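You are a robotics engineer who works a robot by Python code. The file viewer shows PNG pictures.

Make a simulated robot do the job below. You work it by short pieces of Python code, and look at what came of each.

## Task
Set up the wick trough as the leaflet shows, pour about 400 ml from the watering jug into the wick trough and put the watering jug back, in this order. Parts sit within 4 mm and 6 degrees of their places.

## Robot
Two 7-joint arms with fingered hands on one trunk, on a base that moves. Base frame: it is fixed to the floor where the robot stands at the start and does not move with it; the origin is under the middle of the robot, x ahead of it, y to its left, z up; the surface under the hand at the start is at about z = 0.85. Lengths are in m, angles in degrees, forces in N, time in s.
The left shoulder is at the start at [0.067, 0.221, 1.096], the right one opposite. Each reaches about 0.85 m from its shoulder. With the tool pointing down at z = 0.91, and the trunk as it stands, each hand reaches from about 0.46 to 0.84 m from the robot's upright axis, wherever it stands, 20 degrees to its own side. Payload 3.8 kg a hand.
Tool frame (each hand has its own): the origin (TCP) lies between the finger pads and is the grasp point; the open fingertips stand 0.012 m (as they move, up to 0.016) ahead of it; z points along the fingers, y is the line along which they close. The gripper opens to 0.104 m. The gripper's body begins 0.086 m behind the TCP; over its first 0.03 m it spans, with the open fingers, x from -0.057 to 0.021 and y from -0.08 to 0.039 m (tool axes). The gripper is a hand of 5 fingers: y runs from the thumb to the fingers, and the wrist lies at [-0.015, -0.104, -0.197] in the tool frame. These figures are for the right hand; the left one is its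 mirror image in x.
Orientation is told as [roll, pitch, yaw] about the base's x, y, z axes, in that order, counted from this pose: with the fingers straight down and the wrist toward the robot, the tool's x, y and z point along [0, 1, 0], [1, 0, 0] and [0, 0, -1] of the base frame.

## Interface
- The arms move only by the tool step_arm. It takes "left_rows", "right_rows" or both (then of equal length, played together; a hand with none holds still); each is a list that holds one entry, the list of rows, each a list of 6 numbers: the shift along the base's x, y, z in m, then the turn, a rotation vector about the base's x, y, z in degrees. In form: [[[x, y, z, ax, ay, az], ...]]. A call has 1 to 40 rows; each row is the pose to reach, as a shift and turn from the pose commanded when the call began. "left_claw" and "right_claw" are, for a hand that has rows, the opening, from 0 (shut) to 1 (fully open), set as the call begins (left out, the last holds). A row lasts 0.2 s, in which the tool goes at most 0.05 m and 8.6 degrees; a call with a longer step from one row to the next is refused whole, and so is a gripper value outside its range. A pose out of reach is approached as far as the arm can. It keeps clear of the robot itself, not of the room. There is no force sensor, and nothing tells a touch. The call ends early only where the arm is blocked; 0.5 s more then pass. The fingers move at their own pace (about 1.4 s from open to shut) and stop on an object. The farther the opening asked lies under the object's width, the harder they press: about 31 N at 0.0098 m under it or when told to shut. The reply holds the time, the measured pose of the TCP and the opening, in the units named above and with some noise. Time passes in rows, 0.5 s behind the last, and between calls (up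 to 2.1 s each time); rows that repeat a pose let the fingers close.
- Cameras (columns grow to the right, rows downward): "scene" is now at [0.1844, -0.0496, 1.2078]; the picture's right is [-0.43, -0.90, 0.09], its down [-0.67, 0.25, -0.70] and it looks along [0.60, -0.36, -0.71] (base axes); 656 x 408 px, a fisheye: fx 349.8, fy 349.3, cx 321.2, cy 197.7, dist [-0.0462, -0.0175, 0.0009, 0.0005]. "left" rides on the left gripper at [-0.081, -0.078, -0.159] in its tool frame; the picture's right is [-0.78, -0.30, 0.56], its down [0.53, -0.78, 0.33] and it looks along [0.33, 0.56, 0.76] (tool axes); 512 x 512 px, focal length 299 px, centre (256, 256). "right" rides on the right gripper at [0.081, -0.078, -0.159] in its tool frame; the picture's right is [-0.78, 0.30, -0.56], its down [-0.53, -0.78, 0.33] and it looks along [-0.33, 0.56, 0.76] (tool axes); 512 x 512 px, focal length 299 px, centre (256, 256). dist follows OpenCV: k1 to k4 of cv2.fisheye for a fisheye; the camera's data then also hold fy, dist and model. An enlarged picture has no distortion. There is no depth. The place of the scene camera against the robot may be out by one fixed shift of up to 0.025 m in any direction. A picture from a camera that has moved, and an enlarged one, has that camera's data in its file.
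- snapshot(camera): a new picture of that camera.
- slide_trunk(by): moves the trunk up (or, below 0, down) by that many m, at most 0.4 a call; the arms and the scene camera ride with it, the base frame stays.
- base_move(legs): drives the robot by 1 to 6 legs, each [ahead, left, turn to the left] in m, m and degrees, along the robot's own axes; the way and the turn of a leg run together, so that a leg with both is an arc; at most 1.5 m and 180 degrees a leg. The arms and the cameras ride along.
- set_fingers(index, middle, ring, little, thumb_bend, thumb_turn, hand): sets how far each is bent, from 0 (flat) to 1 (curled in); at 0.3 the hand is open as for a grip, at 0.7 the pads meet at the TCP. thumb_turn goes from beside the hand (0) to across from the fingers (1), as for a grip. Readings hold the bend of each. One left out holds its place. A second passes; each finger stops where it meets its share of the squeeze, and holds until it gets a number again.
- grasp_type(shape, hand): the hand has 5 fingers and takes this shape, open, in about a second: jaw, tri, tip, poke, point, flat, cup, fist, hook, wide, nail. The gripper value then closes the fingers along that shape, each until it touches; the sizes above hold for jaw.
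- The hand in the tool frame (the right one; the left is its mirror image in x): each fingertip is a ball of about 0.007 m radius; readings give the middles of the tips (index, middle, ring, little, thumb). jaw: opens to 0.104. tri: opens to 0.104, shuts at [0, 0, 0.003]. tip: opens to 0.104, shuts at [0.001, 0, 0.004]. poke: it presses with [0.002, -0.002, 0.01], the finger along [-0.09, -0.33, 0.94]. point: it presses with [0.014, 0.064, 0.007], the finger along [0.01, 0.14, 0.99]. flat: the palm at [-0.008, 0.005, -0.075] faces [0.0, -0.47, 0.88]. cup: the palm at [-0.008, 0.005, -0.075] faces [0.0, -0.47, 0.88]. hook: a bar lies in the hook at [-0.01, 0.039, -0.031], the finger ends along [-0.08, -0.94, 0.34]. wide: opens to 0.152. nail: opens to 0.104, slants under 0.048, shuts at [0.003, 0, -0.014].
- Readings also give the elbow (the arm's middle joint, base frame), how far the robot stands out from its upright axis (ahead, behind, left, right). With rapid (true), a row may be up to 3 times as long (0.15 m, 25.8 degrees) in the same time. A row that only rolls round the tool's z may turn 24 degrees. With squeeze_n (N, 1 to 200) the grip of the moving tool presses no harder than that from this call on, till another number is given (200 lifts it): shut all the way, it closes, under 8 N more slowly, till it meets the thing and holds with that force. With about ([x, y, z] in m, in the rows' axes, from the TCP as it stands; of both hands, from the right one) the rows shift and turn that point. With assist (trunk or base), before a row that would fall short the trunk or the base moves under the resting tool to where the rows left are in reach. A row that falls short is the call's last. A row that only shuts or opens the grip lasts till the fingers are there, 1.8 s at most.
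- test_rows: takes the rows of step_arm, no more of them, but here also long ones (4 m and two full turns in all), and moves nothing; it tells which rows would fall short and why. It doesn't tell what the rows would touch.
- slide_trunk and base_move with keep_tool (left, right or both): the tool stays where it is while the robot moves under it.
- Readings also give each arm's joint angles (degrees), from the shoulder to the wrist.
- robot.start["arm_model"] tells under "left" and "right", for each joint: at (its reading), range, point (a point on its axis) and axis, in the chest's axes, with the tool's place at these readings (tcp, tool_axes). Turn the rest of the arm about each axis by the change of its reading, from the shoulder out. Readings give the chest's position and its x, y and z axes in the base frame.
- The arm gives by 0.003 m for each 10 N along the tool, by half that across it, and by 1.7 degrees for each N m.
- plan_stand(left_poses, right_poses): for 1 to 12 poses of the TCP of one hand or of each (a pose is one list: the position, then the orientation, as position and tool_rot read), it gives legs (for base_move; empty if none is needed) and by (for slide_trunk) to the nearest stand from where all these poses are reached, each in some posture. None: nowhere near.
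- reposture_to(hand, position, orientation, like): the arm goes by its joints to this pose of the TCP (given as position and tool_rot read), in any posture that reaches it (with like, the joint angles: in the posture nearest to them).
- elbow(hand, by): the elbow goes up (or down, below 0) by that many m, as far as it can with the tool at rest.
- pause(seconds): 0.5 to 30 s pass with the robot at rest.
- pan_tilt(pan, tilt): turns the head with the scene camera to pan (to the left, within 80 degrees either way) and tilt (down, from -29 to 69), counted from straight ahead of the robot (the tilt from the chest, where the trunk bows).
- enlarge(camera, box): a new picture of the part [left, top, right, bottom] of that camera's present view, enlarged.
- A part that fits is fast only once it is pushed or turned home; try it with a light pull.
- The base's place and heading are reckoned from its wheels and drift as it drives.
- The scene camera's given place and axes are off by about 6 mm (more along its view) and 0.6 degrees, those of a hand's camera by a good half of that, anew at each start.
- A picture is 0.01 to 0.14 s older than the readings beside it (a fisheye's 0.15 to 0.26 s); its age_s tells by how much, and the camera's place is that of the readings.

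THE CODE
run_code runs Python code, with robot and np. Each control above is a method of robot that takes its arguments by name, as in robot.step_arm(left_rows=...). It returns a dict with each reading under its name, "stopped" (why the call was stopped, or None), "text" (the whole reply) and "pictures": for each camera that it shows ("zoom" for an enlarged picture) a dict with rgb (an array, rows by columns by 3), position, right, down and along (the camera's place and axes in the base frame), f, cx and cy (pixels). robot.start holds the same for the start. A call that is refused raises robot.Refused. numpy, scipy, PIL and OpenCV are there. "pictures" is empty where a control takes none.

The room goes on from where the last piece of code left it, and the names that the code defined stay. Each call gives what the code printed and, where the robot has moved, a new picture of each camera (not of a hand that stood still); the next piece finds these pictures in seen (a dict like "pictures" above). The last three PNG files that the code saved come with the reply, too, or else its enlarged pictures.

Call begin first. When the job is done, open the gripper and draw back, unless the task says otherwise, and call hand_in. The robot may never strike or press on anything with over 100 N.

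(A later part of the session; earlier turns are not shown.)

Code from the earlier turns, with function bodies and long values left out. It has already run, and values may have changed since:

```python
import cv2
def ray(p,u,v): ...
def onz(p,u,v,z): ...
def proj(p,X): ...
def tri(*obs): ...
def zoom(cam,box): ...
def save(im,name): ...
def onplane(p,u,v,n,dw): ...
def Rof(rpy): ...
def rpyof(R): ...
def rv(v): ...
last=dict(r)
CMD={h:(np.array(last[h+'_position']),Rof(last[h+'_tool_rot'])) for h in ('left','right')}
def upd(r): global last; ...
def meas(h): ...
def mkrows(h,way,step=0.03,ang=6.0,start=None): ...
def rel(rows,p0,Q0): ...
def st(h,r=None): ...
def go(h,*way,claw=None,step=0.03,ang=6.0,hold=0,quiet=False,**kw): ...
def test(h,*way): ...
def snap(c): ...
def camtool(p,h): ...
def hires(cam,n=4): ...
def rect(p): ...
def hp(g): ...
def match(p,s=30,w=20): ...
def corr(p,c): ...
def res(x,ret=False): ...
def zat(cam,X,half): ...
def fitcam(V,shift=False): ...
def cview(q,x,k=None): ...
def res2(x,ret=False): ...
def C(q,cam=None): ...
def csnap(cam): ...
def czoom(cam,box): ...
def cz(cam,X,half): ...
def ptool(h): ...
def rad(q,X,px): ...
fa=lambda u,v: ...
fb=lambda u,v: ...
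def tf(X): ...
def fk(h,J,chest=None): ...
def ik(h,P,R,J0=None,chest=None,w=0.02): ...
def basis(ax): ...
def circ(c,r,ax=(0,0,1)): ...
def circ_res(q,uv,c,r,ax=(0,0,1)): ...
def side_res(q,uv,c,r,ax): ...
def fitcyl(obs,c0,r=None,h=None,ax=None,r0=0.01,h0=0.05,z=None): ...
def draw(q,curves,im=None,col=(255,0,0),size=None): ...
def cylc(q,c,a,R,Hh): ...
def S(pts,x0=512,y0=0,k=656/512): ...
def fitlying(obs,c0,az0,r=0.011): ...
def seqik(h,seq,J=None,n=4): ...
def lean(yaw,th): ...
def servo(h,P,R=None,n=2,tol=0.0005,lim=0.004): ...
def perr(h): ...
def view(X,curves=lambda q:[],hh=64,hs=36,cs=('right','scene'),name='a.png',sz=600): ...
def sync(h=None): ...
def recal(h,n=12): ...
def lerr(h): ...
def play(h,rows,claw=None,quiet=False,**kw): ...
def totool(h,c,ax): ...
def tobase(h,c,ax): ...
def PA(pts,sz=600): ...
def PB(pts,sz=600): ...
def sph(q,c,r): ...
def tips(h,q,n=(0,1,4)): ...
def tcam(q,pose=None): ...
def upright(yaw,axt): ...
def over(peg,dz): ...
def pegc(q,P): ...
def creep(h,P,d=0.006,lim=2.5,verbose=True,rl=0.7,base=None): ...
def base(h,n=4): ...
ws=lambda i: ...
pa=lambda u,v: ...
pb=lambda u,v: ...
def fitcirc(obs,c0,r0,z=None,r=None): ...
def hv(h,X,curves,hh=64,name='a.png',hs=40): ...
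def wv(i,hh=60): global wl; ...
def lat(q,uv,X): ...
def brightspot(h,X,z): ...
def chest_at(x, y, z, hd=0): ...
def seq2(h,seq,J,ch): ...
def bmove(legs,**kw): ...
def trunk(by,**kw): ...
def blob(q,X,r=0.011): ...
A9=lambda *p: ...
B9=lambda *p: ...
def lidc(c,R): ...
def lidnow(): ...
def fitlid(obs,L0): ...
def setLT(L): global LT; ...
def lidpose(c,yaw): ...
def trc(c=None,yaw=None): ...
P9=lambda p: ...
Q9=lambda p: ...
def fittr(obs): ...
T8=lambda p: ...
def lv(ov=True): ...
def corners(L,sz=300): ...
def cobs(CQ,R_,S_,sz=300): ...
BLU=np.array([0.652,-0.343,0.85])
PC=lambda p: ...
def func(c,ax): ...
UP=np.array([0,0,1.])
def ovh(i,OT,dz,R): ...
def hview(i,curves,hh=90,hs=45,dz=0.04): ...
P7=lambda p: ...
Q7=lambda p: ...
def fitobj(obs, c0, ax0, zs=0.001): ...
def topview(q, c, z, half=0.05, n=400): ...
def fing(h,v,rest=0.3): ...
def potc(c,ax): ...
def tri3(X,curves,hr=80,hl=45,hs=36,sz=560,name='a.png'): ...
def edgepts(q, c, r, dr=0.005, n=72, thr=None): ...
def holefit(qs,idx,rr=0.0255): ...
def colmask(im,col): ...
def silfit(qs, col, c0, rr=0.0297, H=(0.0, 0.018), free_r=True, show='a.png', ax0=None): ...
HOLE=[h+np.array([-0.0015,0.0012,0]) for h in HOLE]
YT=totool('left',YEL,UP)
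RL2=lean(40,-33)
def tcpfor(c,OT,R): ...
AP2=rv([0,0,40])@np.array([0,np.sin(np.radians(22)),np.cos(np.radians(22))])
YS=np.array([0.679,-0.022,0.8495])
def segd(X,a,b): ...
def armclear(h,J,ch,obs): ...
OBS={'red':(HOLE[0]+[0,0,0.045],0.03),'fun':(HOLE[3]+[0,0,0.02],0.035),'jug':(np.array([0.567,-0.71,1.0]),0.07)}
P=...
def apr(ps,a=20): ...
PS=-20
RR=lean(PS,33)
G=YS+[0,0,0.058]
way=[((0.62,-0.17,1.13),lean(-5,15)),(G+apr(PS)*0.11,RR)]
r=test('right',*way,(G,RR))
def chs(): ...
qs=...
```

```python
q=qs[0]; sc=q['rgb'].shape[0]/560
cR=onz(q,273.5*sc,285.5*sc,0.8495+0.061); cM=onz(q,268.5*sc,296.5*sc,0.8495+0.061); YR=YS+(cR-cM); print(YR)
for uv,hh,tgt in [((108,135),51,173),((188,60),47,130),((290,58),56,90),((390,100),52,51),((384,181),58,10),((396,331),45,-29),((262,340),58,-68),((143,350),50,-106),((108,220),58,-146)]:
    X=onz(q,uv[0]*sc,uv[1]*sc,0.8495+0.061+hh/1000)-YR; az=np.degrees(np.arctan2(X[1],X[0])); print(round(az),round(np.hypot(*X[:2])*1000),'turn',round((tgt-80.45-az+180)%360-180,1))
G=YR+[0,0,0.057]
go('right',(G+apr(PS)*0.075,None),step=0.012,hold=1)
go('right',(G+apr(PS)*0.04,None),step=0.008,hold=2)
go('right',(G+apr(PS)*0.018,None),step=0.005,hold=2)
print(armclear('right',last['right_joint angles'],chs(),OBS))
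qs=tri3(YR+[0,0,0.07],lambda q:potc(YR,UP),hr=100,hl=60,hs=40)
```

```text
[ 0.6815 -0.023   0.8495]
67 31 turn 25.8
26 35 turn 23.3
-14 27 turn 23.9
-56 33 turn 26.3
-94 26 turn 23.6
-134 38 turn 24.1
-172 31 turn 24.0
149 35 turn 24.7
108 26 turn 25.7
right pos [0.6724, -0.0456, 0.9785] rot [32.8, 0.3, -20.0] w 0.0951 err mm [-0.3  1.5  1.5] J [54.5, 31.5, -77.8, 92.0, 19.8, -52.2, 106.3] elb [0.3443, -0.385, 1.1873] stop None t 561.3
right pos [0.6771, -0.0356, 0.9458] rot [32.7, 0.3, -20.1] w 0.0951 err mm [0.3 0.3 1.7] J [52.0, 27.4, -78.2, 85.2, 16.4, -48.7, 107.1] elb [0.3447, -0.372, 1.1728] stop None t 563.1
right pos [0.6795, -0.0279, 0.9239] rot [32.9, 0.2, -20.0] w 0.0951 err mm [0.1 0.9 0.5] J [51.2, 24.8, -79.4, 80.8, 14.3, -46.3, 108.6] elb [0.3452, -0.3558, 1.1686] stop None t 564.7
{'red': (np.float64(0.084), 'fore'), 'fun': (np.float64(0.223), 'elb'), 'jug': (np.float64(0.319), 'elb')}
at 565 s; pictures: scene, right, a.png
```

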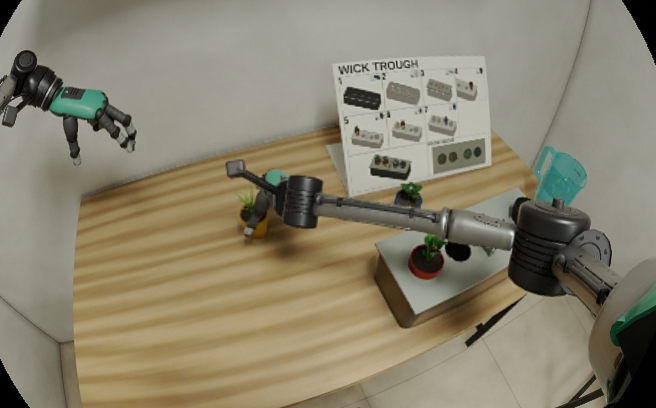

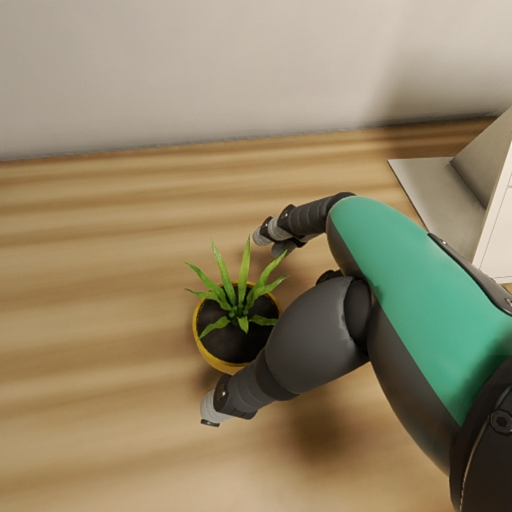

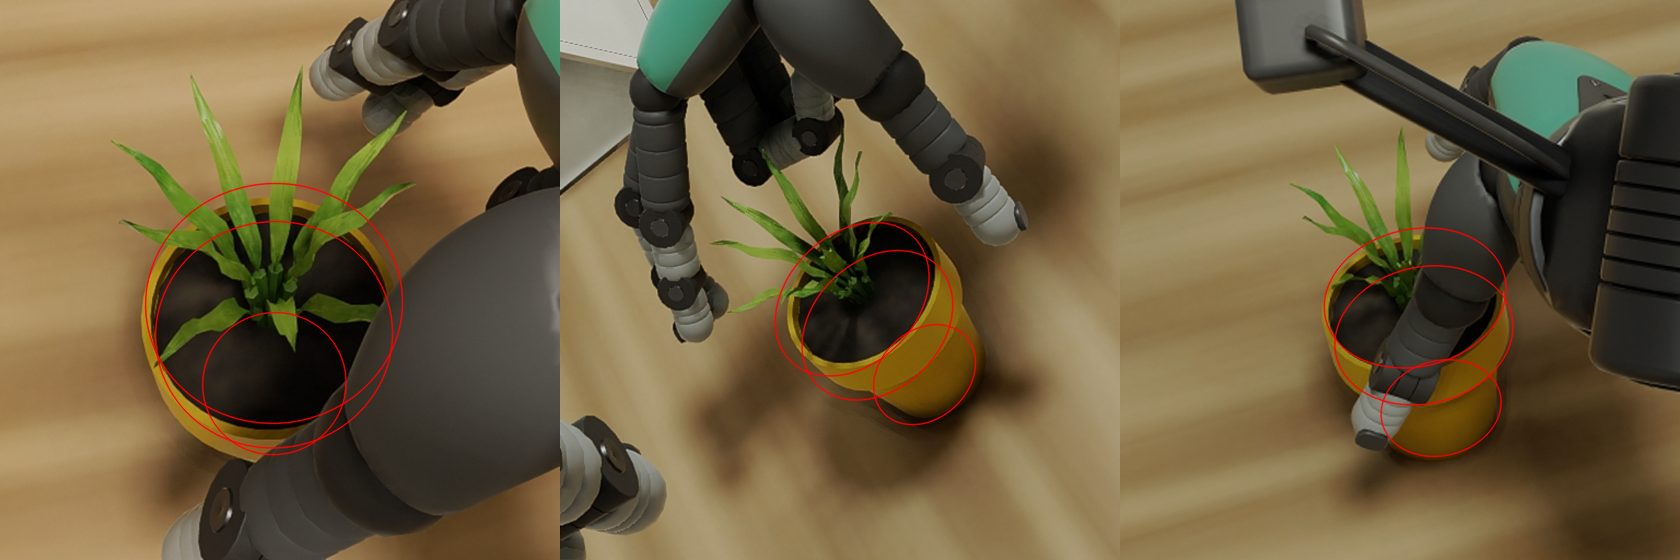

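```python
q=qs[0]; sc=q['rgb'].shape[0]/560
YR=YR+onz(q,269*sc,316.5*sc,0.9105)-onz(q,275*sc,303*sc,0.9105); print(YR)
G=YR+[0,0,0.0572]
go('right',(G+apr(PS)*0.012,None),(G,None),step=0.003,hold=2)
go('right',(None,None),claw=0.65,hold=4)
qs=tri3(YR+[0,0,0.07],lambda q:potc(YR,UP),hr=100,hl=60,hs=40)
```

```text
[ 0.6782 -0.0216  0.8495]
right pos [0.6769, -0.0219, 0.9079] rot [32.9, 0.3, -20.0] w 0.0951 err mm [-1.3 -0.3  1.2] J [49.7, 22.7, -79.5, 77.9, 12.1, -45.0, 109.5] elb [0.3404, -0.3461, 1.1614] stop None t 566.6
right pos [0.6769, -0.0221, 0.908] rot [32.9, 0.2, -20.0] w 0.0684 err mm [-1.3 -0.5  1.3] J [49.7, 22.8, -79.5, 77.9, 12.1, -45.0, 109.5] elb [0.3404, -0.3461, 1.1614] stop None t 568.2
at 568 s; pictures: scene, right, a.png
```

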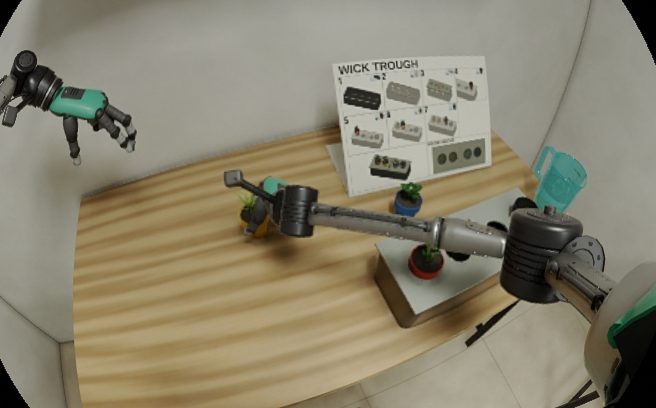

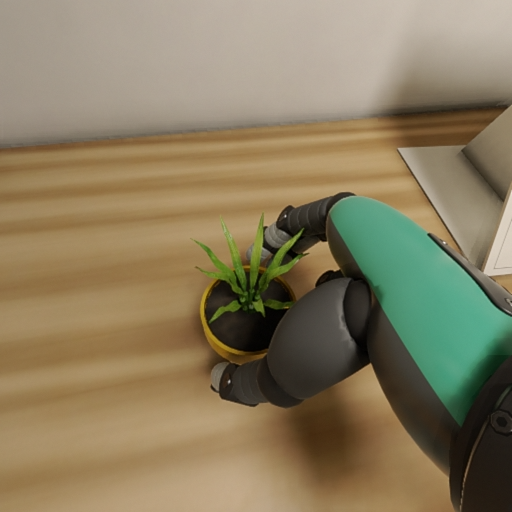

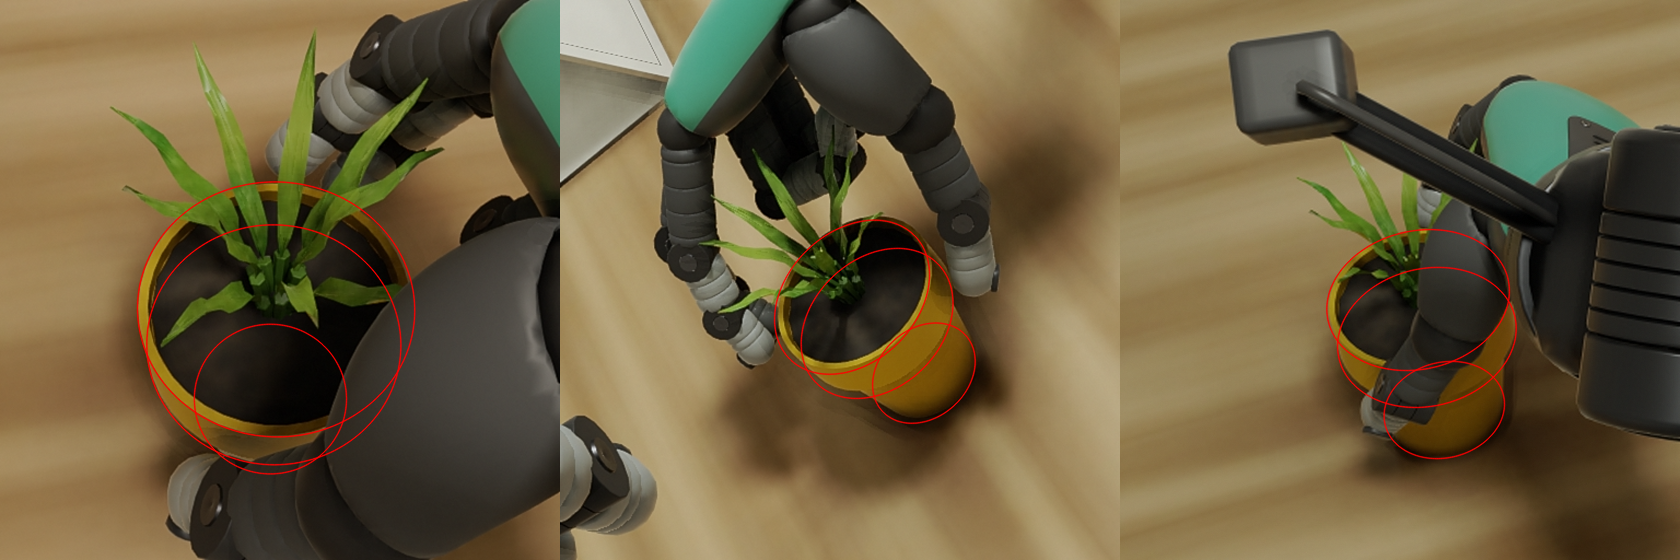

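```python
go('right',(None,None),claw=0.0,hold=7,squeeze_n=12)
print(last['right_fingertips'])
YT=totool('right',YR,UP)
if 0.045<last['right_width']<0.062:
    go('right',(CMD['right'][0]+[0,0,0.02],None),step=0.005,hold=2)
    c,ax=tobase('right',*YT)
    qs=tri3(c+[0,0,0.06],lambda q:potc(c,ax),hr=100,hl=60,hs=40)
```

```text
right pos [0.677, -0.0221, 0.9078] rot [32.7, 0.2, -20.0] w 0.0509 err mm [-1.2 -0.5  1.1] J [49.7, 22.7, -79.5, 77.9, 12.1, -45.0, 109.5] elb [0.3404, -0.3461, 1.1614] stop None t 570.6
[[0.0085, 0.0317, 0.0046], [-0.0087, 0.0326, 0.0033], [-0.0253, -0.0058, -0.0652], [-0.0363, -0.0055, -0.0702], [-0.0002, -0.0351, 0.003]]
right pos [0.6778, -0.0203, 0.9289] rot [32.9, 0.2, -19.9] w 0.0509 err mm [-0.4  1.3  2.2] J [51.5, 24.2, -79.5, 81.4, 14.2, -47.6, 108.9] elb [0.3447, -0.3516, 1.1668] stop None t 572.1
at 572 s; pictures: scene, right, a.png
```

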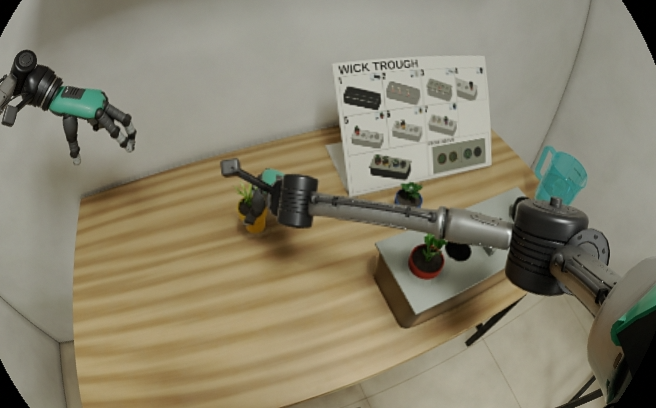

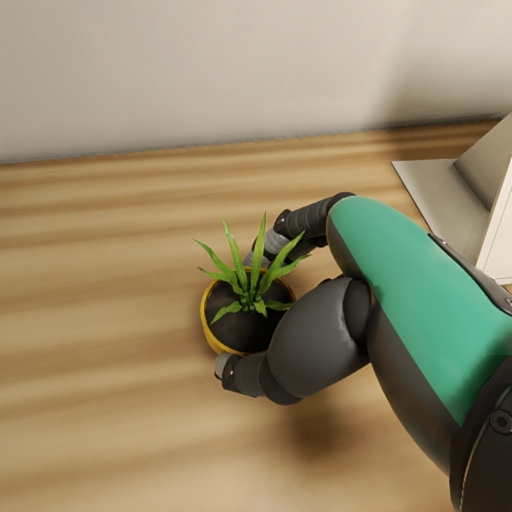

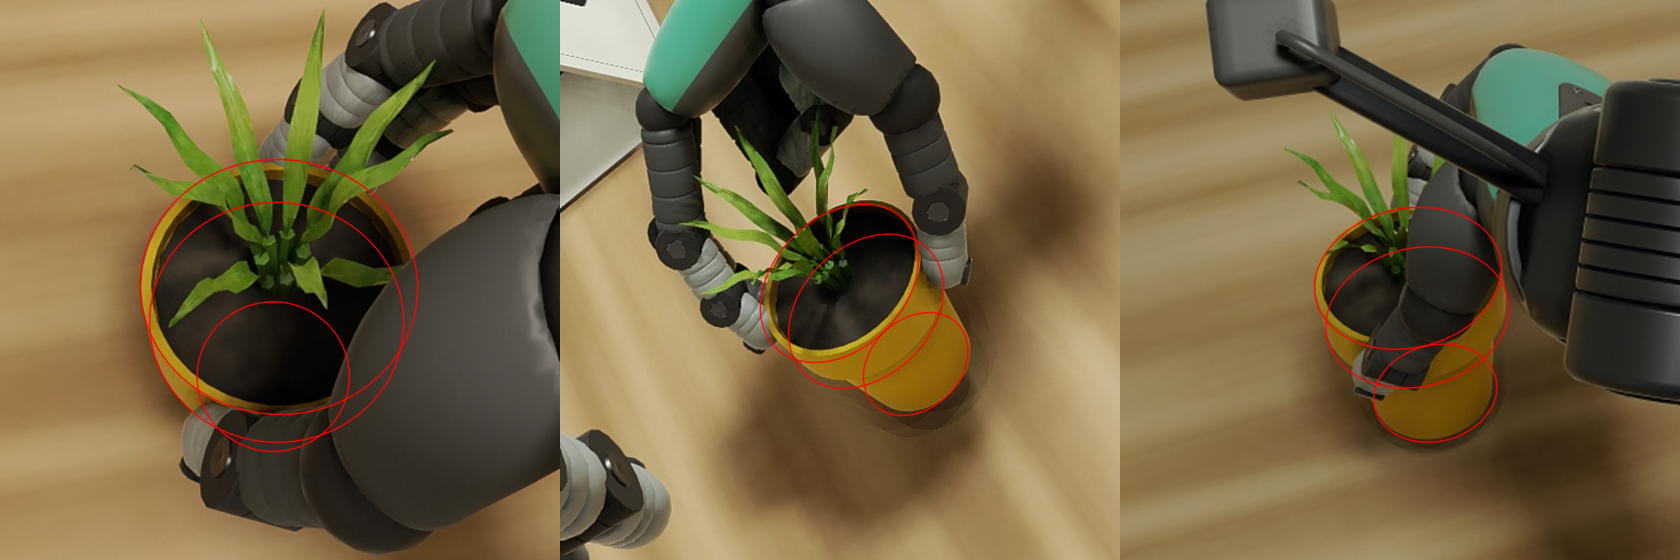

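```python
R2=lean(4.5,33)
way=[(CMD['right'][0]+[0,0,0.06],None,0.015),((0.63,-0.10,1.11),lean(-12,33)),((0.56,-0.34,1.12),R2),(ovh(1,YT,0.09,R2),R2),(ovh(1,YT,0.02,R2),R2,0.01)]
r=test('right',*[w[:2] for w in way],(ovh(1,YT,-0.045,R2),R2))
if 'every row' in r['text']:
    go('right',*way,step=0.02,ang=4,hold=2)
    print(armclear('right',last['right_joint angles'],chs(),OBS))
    wl=[((0.70,-0.02,1.17),[0,0,-100])]
    r=test('left',*wl)
    if 'every row' in r['text']: go('left',*wl,hold=2)
    upd(robot.pan_tilt(pan=-38,tilt=55))
    c,ax=tobase('right',*YT)
    qs=tri3(HOLE[1]+[0,0,0.04],lambda q:potc(c,ax)+[circ(HOLE[1],0.0255)],hr=100,hl=55,hs=42)
    holefit(qs,[1,2])
```

```text
every row is in reach
right fingertips at the last pose, as now bent (base frame): [[0.517, -0.356, 0.97], [0.519, -0.371, 0.96], [0.486, -0.425, 1.01], [0.486, -0.438, 1.008], [0.451, -0.369, 0.966]]
right pos [0.4859, -0.3681, 1.0332] rot [33.1, 0.0, 4.3] w 0.0506 err mm [0.2 0.1 1.5] J [55.2, 100.4, -84.5, 115.5, 131.0, -22.6, -14.7] elb [0.1096, -0.556, 1.3499] stop None t 580.0
{'red': (np.float64(0.119), 'hb'), 'fun': (np.float64(0.11), 'hb'), 'jug': (np.float64(0.203), 'hb')}
every row is in reach
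left fingertips at the last pose, as now bent (base frame): [[0.682, -0.073, 1.166], [0.699, -0.076, 1.166], [0.727, -0.017, 1.225], [0.738, -0.018, 1.232], [0.711, 0.038, 1.168]]
left pos [0.6992, -0.0192, 1.1702] rot [0.2, -0.2, -100.2] w 0.0964 err mm [-0.8  0.8  0.2] J [87.9, 5.1, -70.9, 29.3, 108.3, -88.0, -75.9] elb [0.42, 0.1817, 1.3376] stop None t 582.7
left 1 11 [ 0.4 -0.7] 0.0268 [0.5 0.7]
left 2 17 [2.7 0.8] 0.023 [-0.6 -0.3]
scene 1 39 [ 0.  -0.5] 0.0257 [-0.2 -0.3]
scene 2 15 [-0.   0.7] 0.0256 [-0.1  0.7]
at 584 s; pictures: scene, right, left, a.png
```

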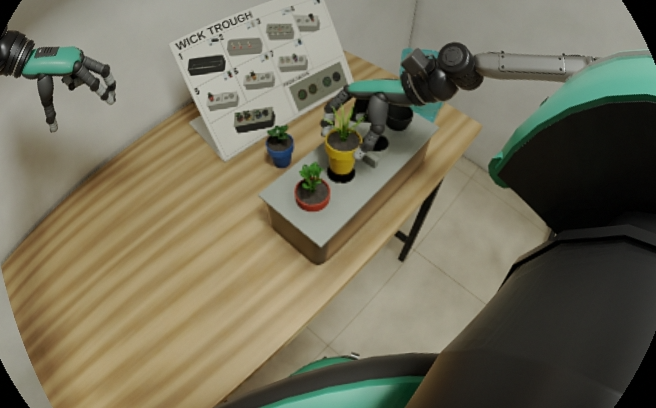

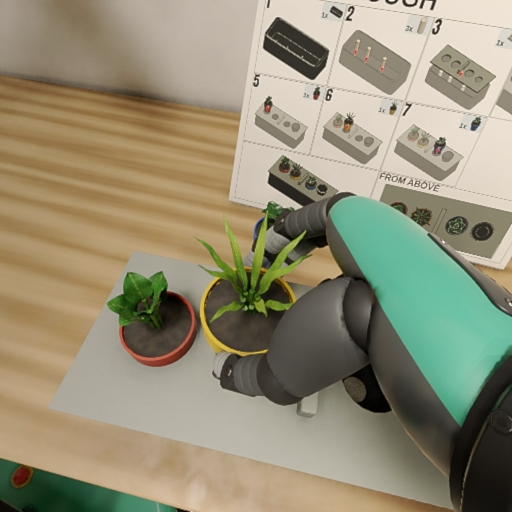

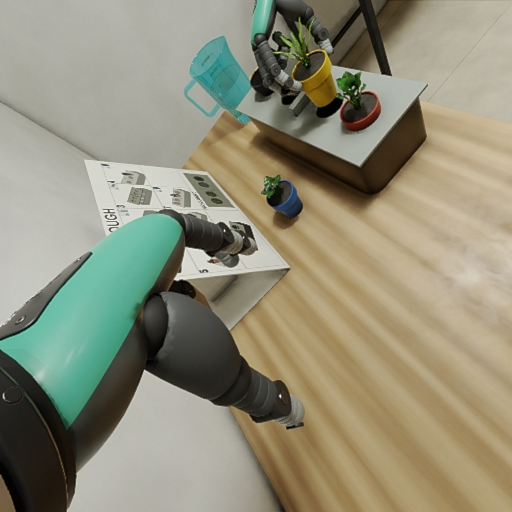

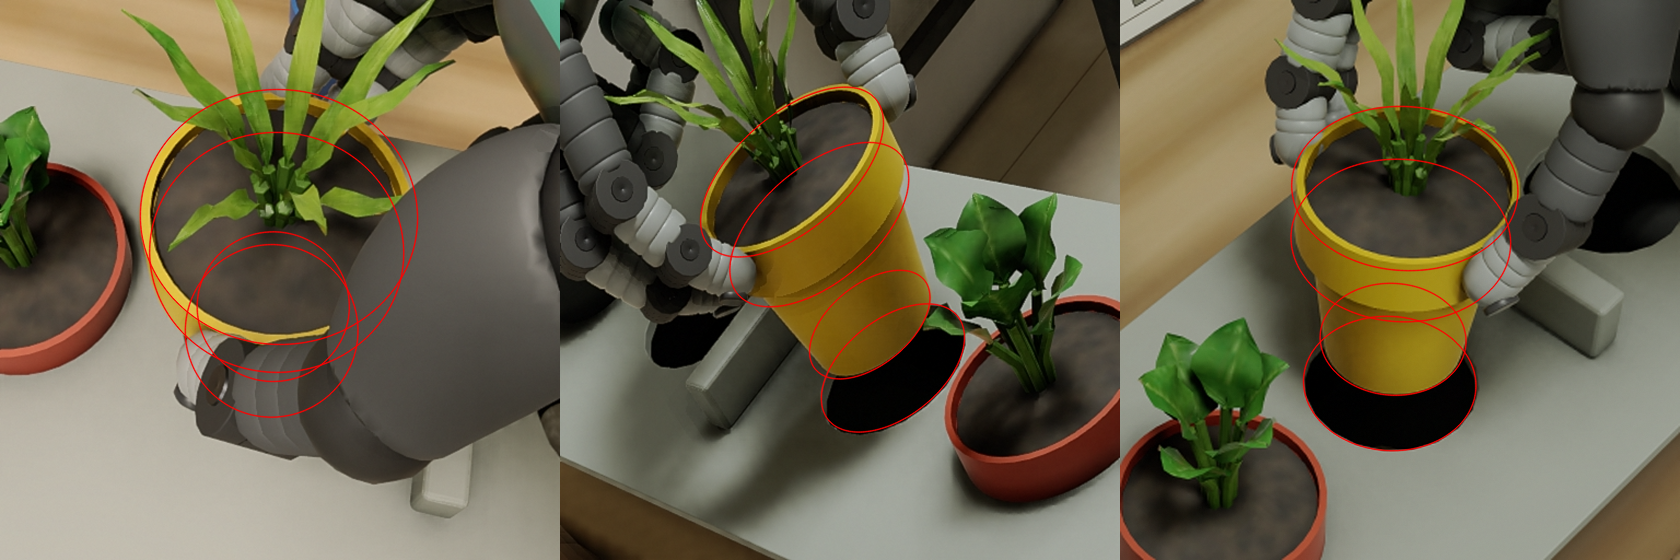

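```python
R2=lean(4.5,30); YT=(YT[0],R2.T@UP)
go('right',(ovh(1,YT,0.014,R2),R2),step=0.004,ang=1.5,hold=2)
go('right',(ovh(1,YT,0.009,R2),R2),hold=1,quiet=True); go('right',(ovh(1,YT,0.004,R2),R2),hold=1,quiet=True)
B=base('right',3); print(B)
ok=creep('right',ovh(1,YT,-0.026,R2),d=0.006,base=B,rl=0.8)
c,ax=tobase('right',*YT)
qs=tri3(HOLE[1]+[0,-0.015,0.03],lambda q:potc(c,ax)[1:],hr=100,hl=55,hs=42)
```

```text
right pos [0.4851, -0.3655, 1.027] rot [30.1, -0.2, 4.3] w 0.0506 err mm [-0.3 -0.3  1.4] J [53.5, 99.9, -83.5, 117.0, 121.6, -20.3, -7.5] elb [0.1108, -0.5534, 1.3561] stop None t 584.9
[-0.0003 -0.0002  0.0012 -0.0003  0.0007  0.002   0.2053 -0.171  -0.0713]
   [ 0.4854 -0.3652  1.0096] de [ 1.2 -1.1 -0.9] dr [-0.08  0.01 -0.13] w 0.0505
   [ 0.4854 -0.3652  1.0036] de [ 1.2 -1.1 -0.9] dr [-0.    0.01 -0.11] w 0.0505
   [ 0.4854 -0.3652  0.9976] de [ 0.4 -0.3  0.2] dr [-0.16 -0.04  0.  ] w 0.0509
   [ 0.4854 -0.3652  0.9916] de [ 0.9 -0.6 -0.2] dr [-0.07 -0.05 -0.01] w 0.0509
   [ 0.4854 -0.3652  0.9856] de [0.4 0.2 0.1] dr [-0.06 -0.05 -0.06] w 0.0509
at 589 s; pictures: scene, right, a.png
```

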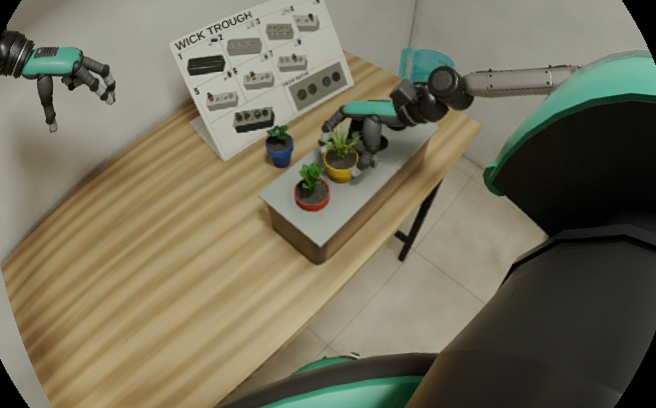

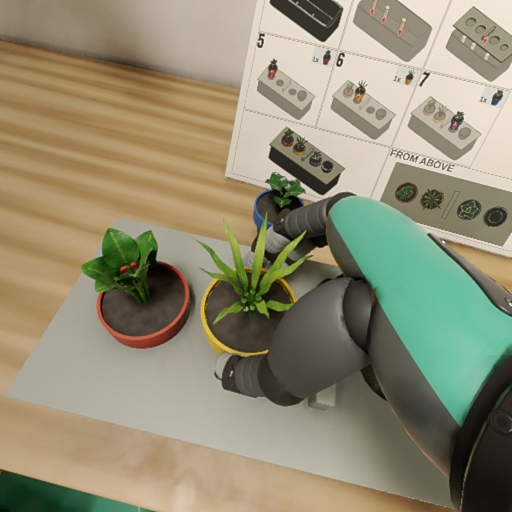

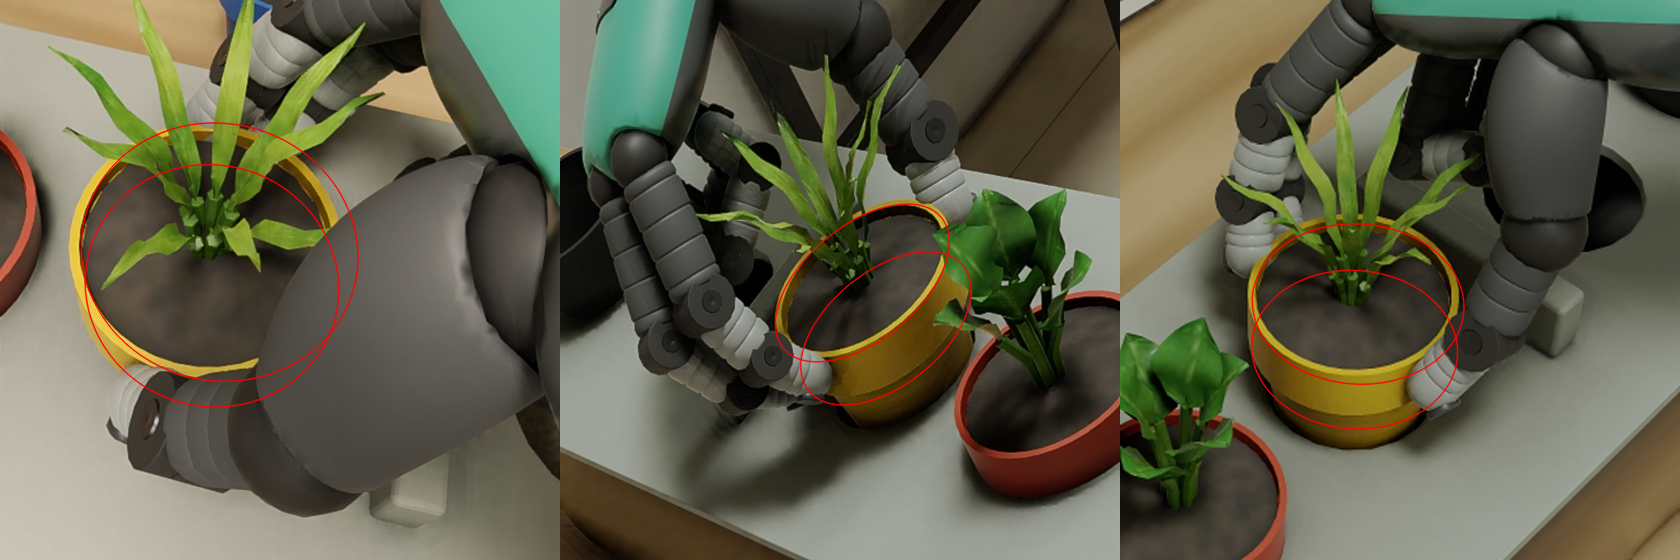

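```python
YT=(YT[0]+R2.T@np.array([0,0.0025,0.0015]),YT[1])
go('right',(ovh(1,YT,-0.0255,R2),R2),hold=2,quiet=True)
ok=creep('right',ovh(1,YT,-0.037,R2),d=0.003,base=B,rl=0.6,lim=2.2)
c,ax=tobase('right',*YT)
qs=tri3(HOLE[1]+[0,-0.015,0.025],lambda q:potc(c,ax)[1:],hr=100,hl=55,hs=42)
```

```text
[ 0.4854 -0.3677  0.9817] de [ 1.5 -0.1  0.7] dr [-0.09 -0.05 -0.05] w 0.0509
   [ 0.4854 -0.3677  0.9789] de [ 2.  -0.1  0.8] dr [-0.08 -0.09 -0.05] w 0.0509
   [ 0.4854 -0.3677  0.976 ] de [ 1.1  1.  -0.7] dr [-0.02  0.08 -0.05] w 0.0509
   [ 0.4854 -0.3677  0.9731] de [ 1.1 -0.5  0.3] dr [-0.1  -0.   -0.04] w 0.0509
at 592 s; pictures: scene, right, a.png
```

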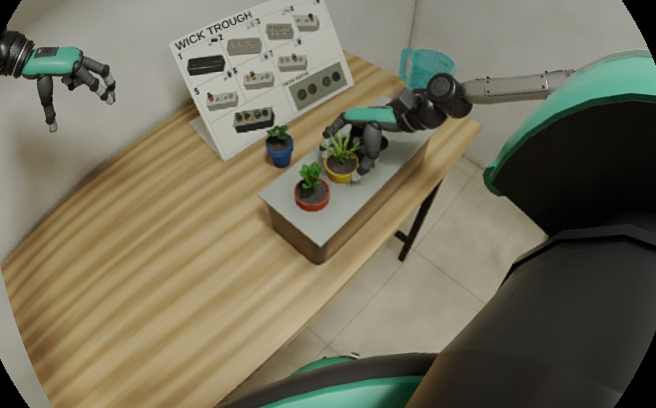

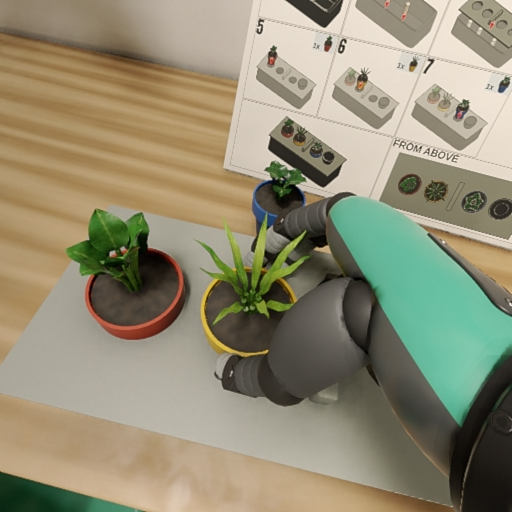

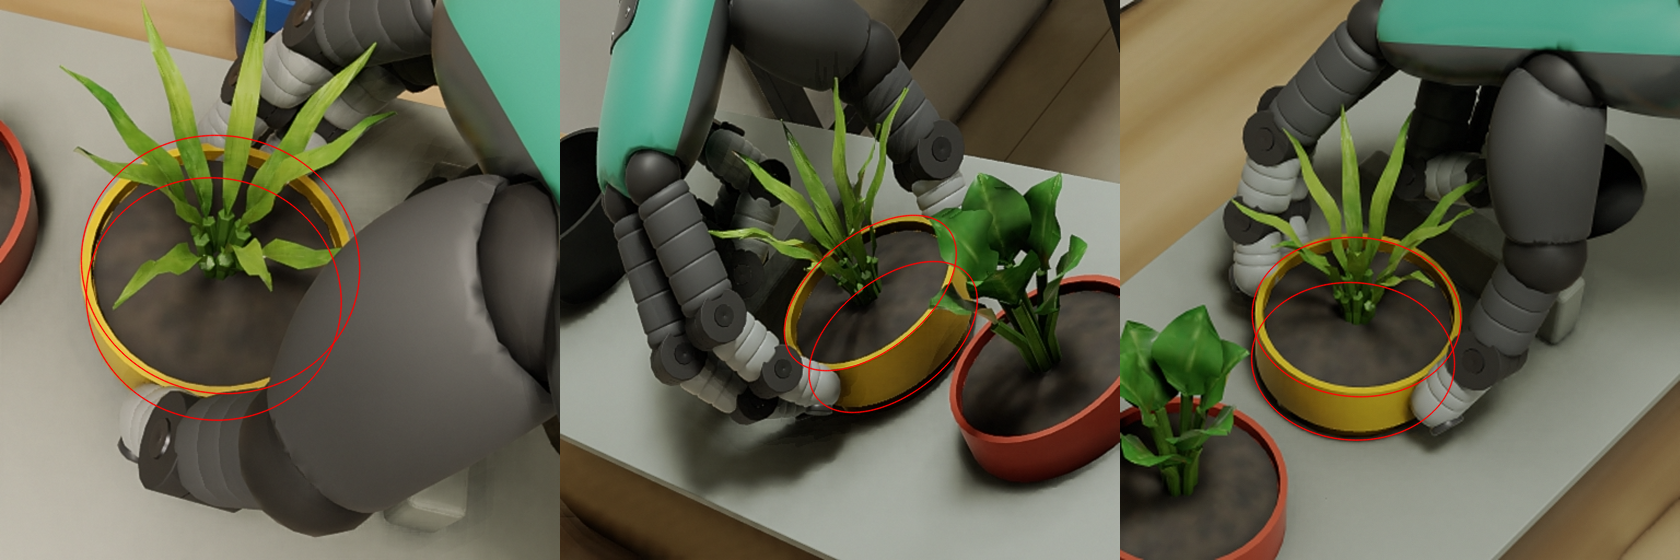

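```python
B=base('right',4)
ok=creep('right',ovh(1,YT,-0.0405,R2),d=0.0018,base=B,rl=0.5,lim=2.2)
qs=tri3(HOLE[1]+[0,-0.015,0.025],lambda q:[],hr=100,hl=55,hs=42,name='b.png')
go('right',(None,None),claw=0.66,hold=5)
print(last['right_fingertips'],last['right_bend'])
qs=tri3(HOLE[1]+[0,-0.015,0.025],lambda q:[],hr=100,hl=55,hs=42)
```

```text
[ 0.4854 -0.3677  0.9714] de [-0.1 -0.8 -0.6] dr [ 0.03 -0.   -0.06] w 0.0509
   [ 0.4854 -0.3677  0.9696] de [-1.5  0.1  0.4] dr [-0.04  0.03  0.01] w 0.0509
right pos [0.485, -0.3681, 0.9724] rot [30.1, -0.3, 4.3] w 0.0691 err mm [-0.4 -0.4  2.8] J [52.6, 93.8, -90.2, 110.5, 132.3, -14.9, -22.2] elb [0.1348, -0.5534, 1.3342] stop None t 595.1
[[0.0089, 0.0415, 0.0034], [-0.0093, 0.0423, 0.0045], [-0.0244, -0.0065, -0.0543], [-0.0361, -0.0077, -0.0615], [0.0007, -0.0428, 0.0034]] [0.43, 0.44, 0.95, 0.96, 0.44, 0.99]
at 595 s; pictures: scene, right, b.png, a.png
```

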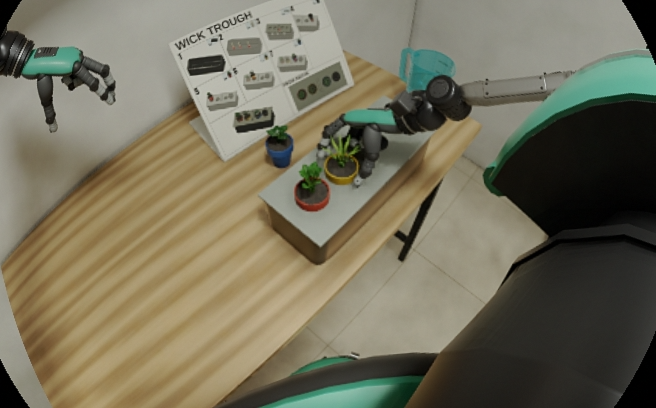

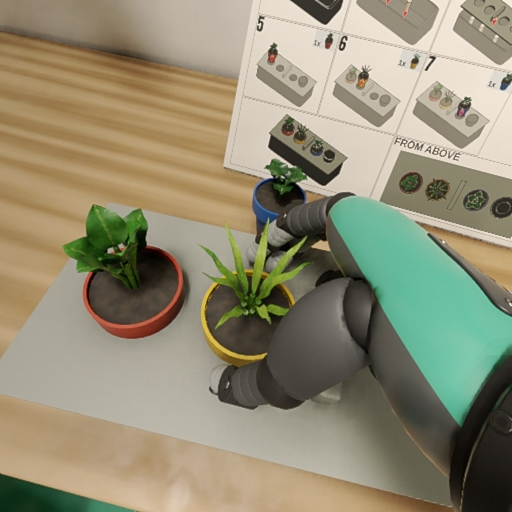

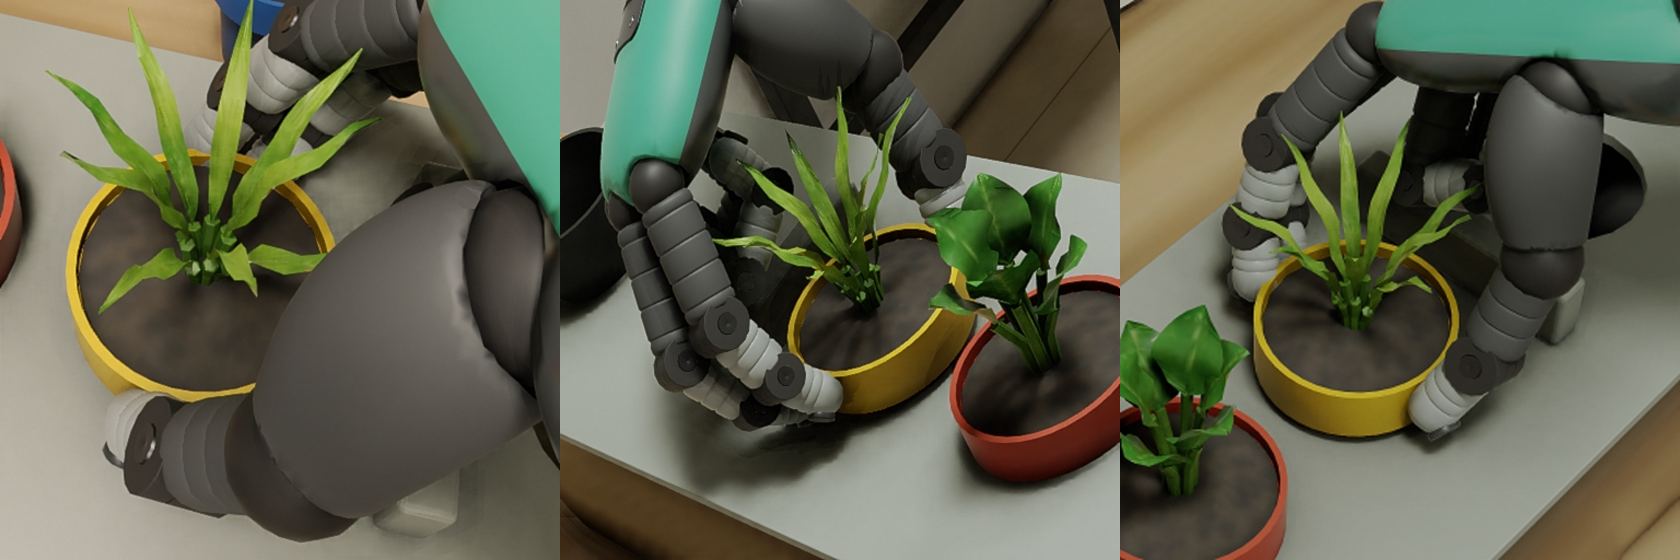

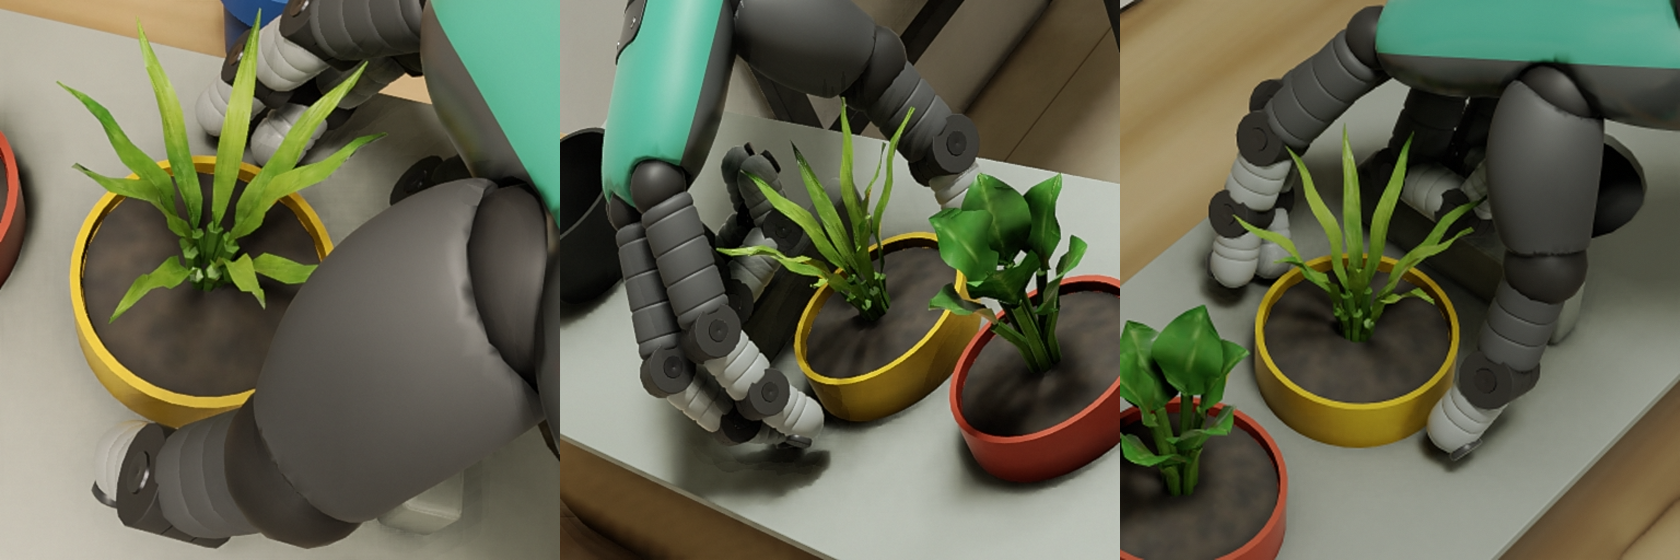

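```python
P=CMD['right'][0].copy()
go('right',(P+[0,0,0.003],None),claw=0.95,hold=4,quiet=True)
go('right',(P+apr(4.5,15)*0.03,None,0.005),(P+apr(4.5,20)*0.13,None,0.012),hold=2)
qs=tri3(HOLE[1]+[0,0,0.03],lambda q:[],hr=75,hl=55,hs=36,name='b.png')
x=silfit(qs,'yellow',HOLE[1],show=None)
qb=tri3(BLU+[0,0,0.055],lambda q:potc(BLU,UP),hr=50,hl=45,hs=30)
```

```text
right pos [0.4892, -0.4134, 1.0935] rot [30.1, -0.2, 4.3] w 0.0953 err mm [ 0.3 -1.4  1.7] J [59.9, 106.2, -78.9, 114.0, 129.6, -33.7, -11.7] elb [0.084, -0.5488, 1.367] stop None t 599.7
yellow d mm [ 0.2 -0.5 -1.6] tilt [-3.7  2.2] dr,dh,dr2 [-0.5  0.8  0.1] med res 0.55
at 600 s; pictures: scene, right, b.png, a.png
```

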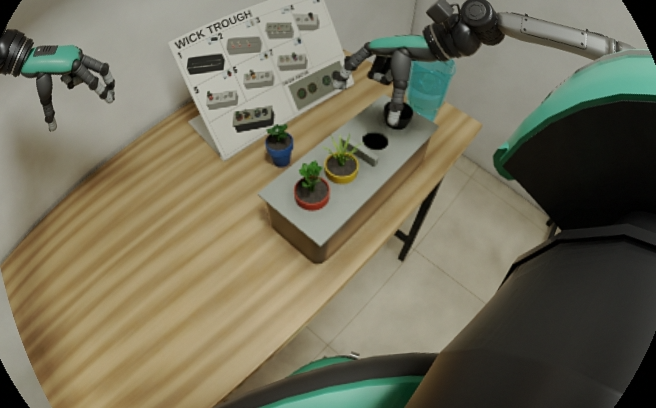

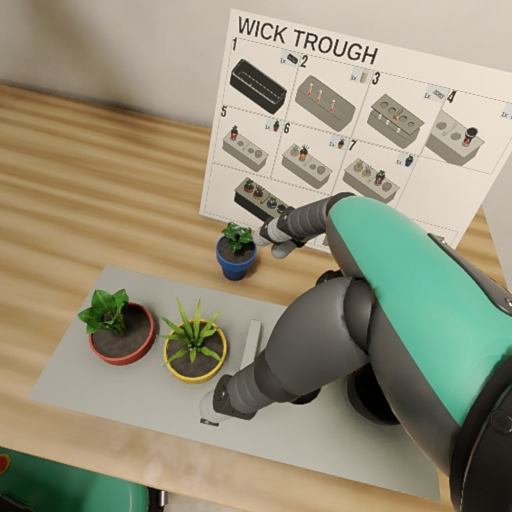

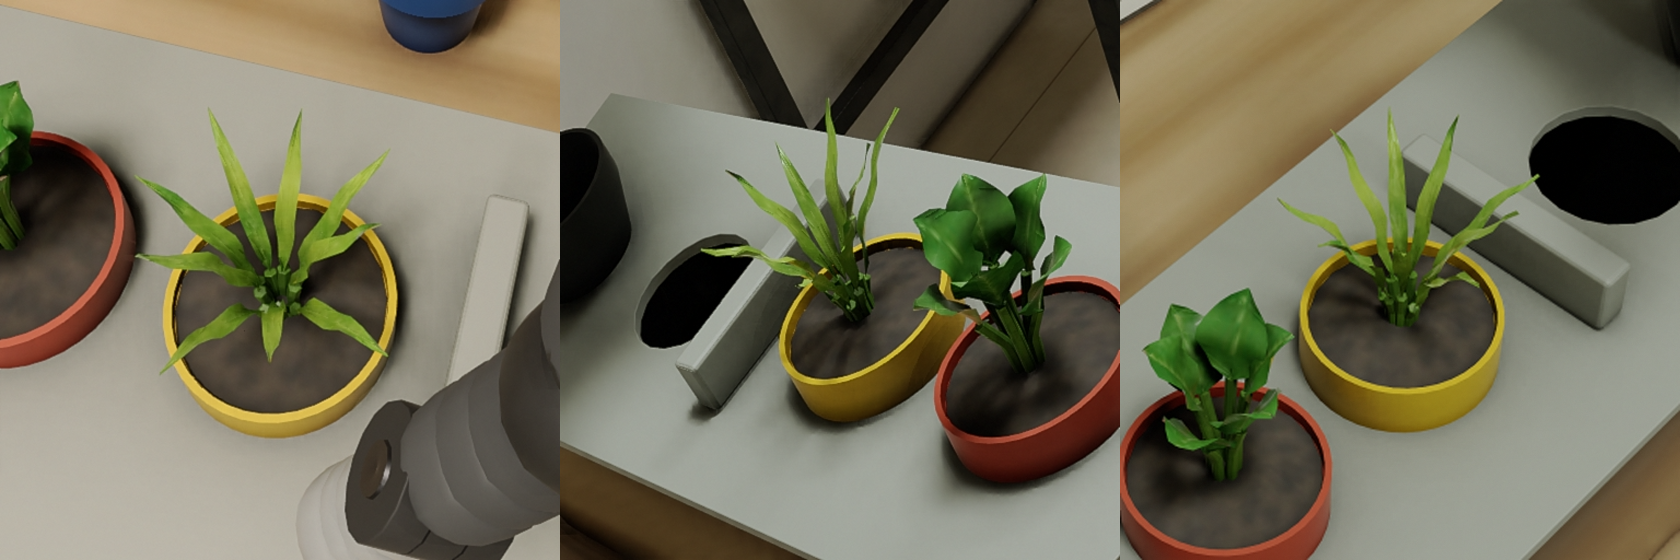

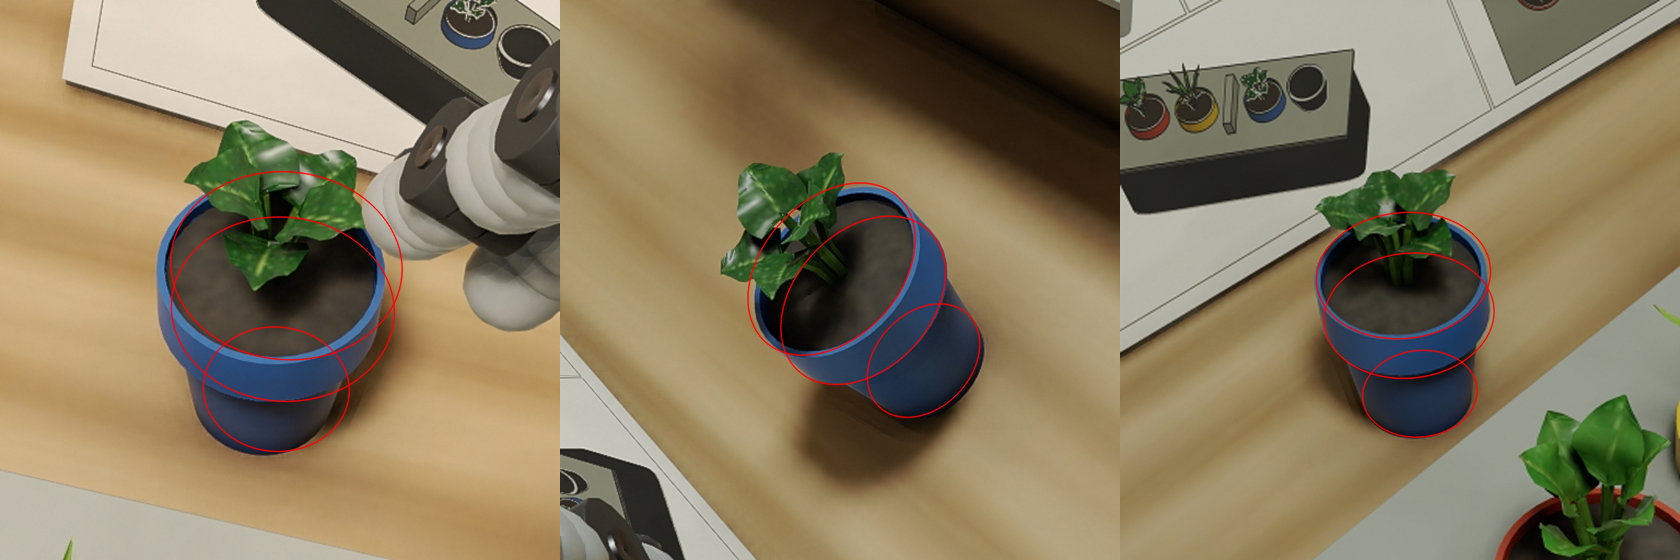

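```python
import os
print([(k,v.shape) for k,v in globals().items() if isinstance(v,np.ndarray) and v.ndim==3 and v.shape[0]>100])
print(os.listdir('.'))
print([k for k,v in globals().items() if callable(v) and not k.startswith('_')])
q=czoom('scene',[282,58,352,122]); save(cv2.resize(q['rgb'],None,fx=2,fy=2,interpolation=cv2.INTER_CUBIC),'a.png'); print(q['rgb'].shape)
```

```text
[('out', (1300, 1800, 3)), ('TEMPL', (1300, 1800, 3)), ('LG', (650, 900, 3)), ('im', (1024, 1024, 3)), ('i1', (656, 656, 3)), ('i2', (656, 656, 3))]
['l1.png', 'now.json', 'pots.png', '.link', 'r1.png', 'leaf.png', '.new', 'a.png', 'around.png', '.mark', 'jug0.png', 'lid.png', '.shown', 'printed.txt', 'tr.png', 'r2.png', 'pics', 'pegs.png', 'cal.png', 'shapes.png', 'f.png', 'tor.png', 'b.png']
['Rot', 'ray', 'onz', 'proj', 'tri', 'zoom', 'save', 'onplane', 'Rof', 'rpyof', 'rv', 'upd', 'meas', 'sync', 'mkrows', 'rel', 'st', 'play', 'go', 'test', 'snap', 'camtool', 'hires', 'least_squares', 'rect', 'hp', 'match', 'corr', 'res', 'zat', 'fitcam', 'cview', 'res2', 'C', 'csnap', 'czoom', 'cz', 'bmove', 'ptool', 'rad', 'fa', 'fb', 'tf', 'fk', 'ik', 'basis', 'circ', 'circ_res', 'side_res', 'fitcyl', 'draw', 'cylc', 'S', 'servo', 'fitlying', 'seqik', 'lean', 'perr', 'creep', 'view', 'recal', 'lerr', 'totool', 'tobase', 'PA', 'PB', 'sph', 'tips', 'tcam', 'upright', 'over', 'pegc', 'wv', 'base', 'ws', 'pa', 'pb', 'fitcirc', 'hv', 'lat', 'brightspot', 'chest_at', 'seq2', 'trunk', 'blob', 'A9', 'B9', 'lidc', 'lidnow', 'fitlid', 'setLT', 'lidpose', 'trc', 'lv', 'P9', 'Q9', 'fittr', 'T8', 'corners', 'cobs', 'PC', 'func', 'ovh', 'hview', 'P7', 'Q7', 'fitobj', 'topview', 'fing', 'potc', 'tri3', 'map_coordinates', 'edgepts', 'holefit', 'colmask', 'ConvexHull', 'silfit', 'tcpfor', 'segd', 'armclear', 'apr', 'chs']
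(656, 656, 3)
at 600 s; pictures: a.png
```

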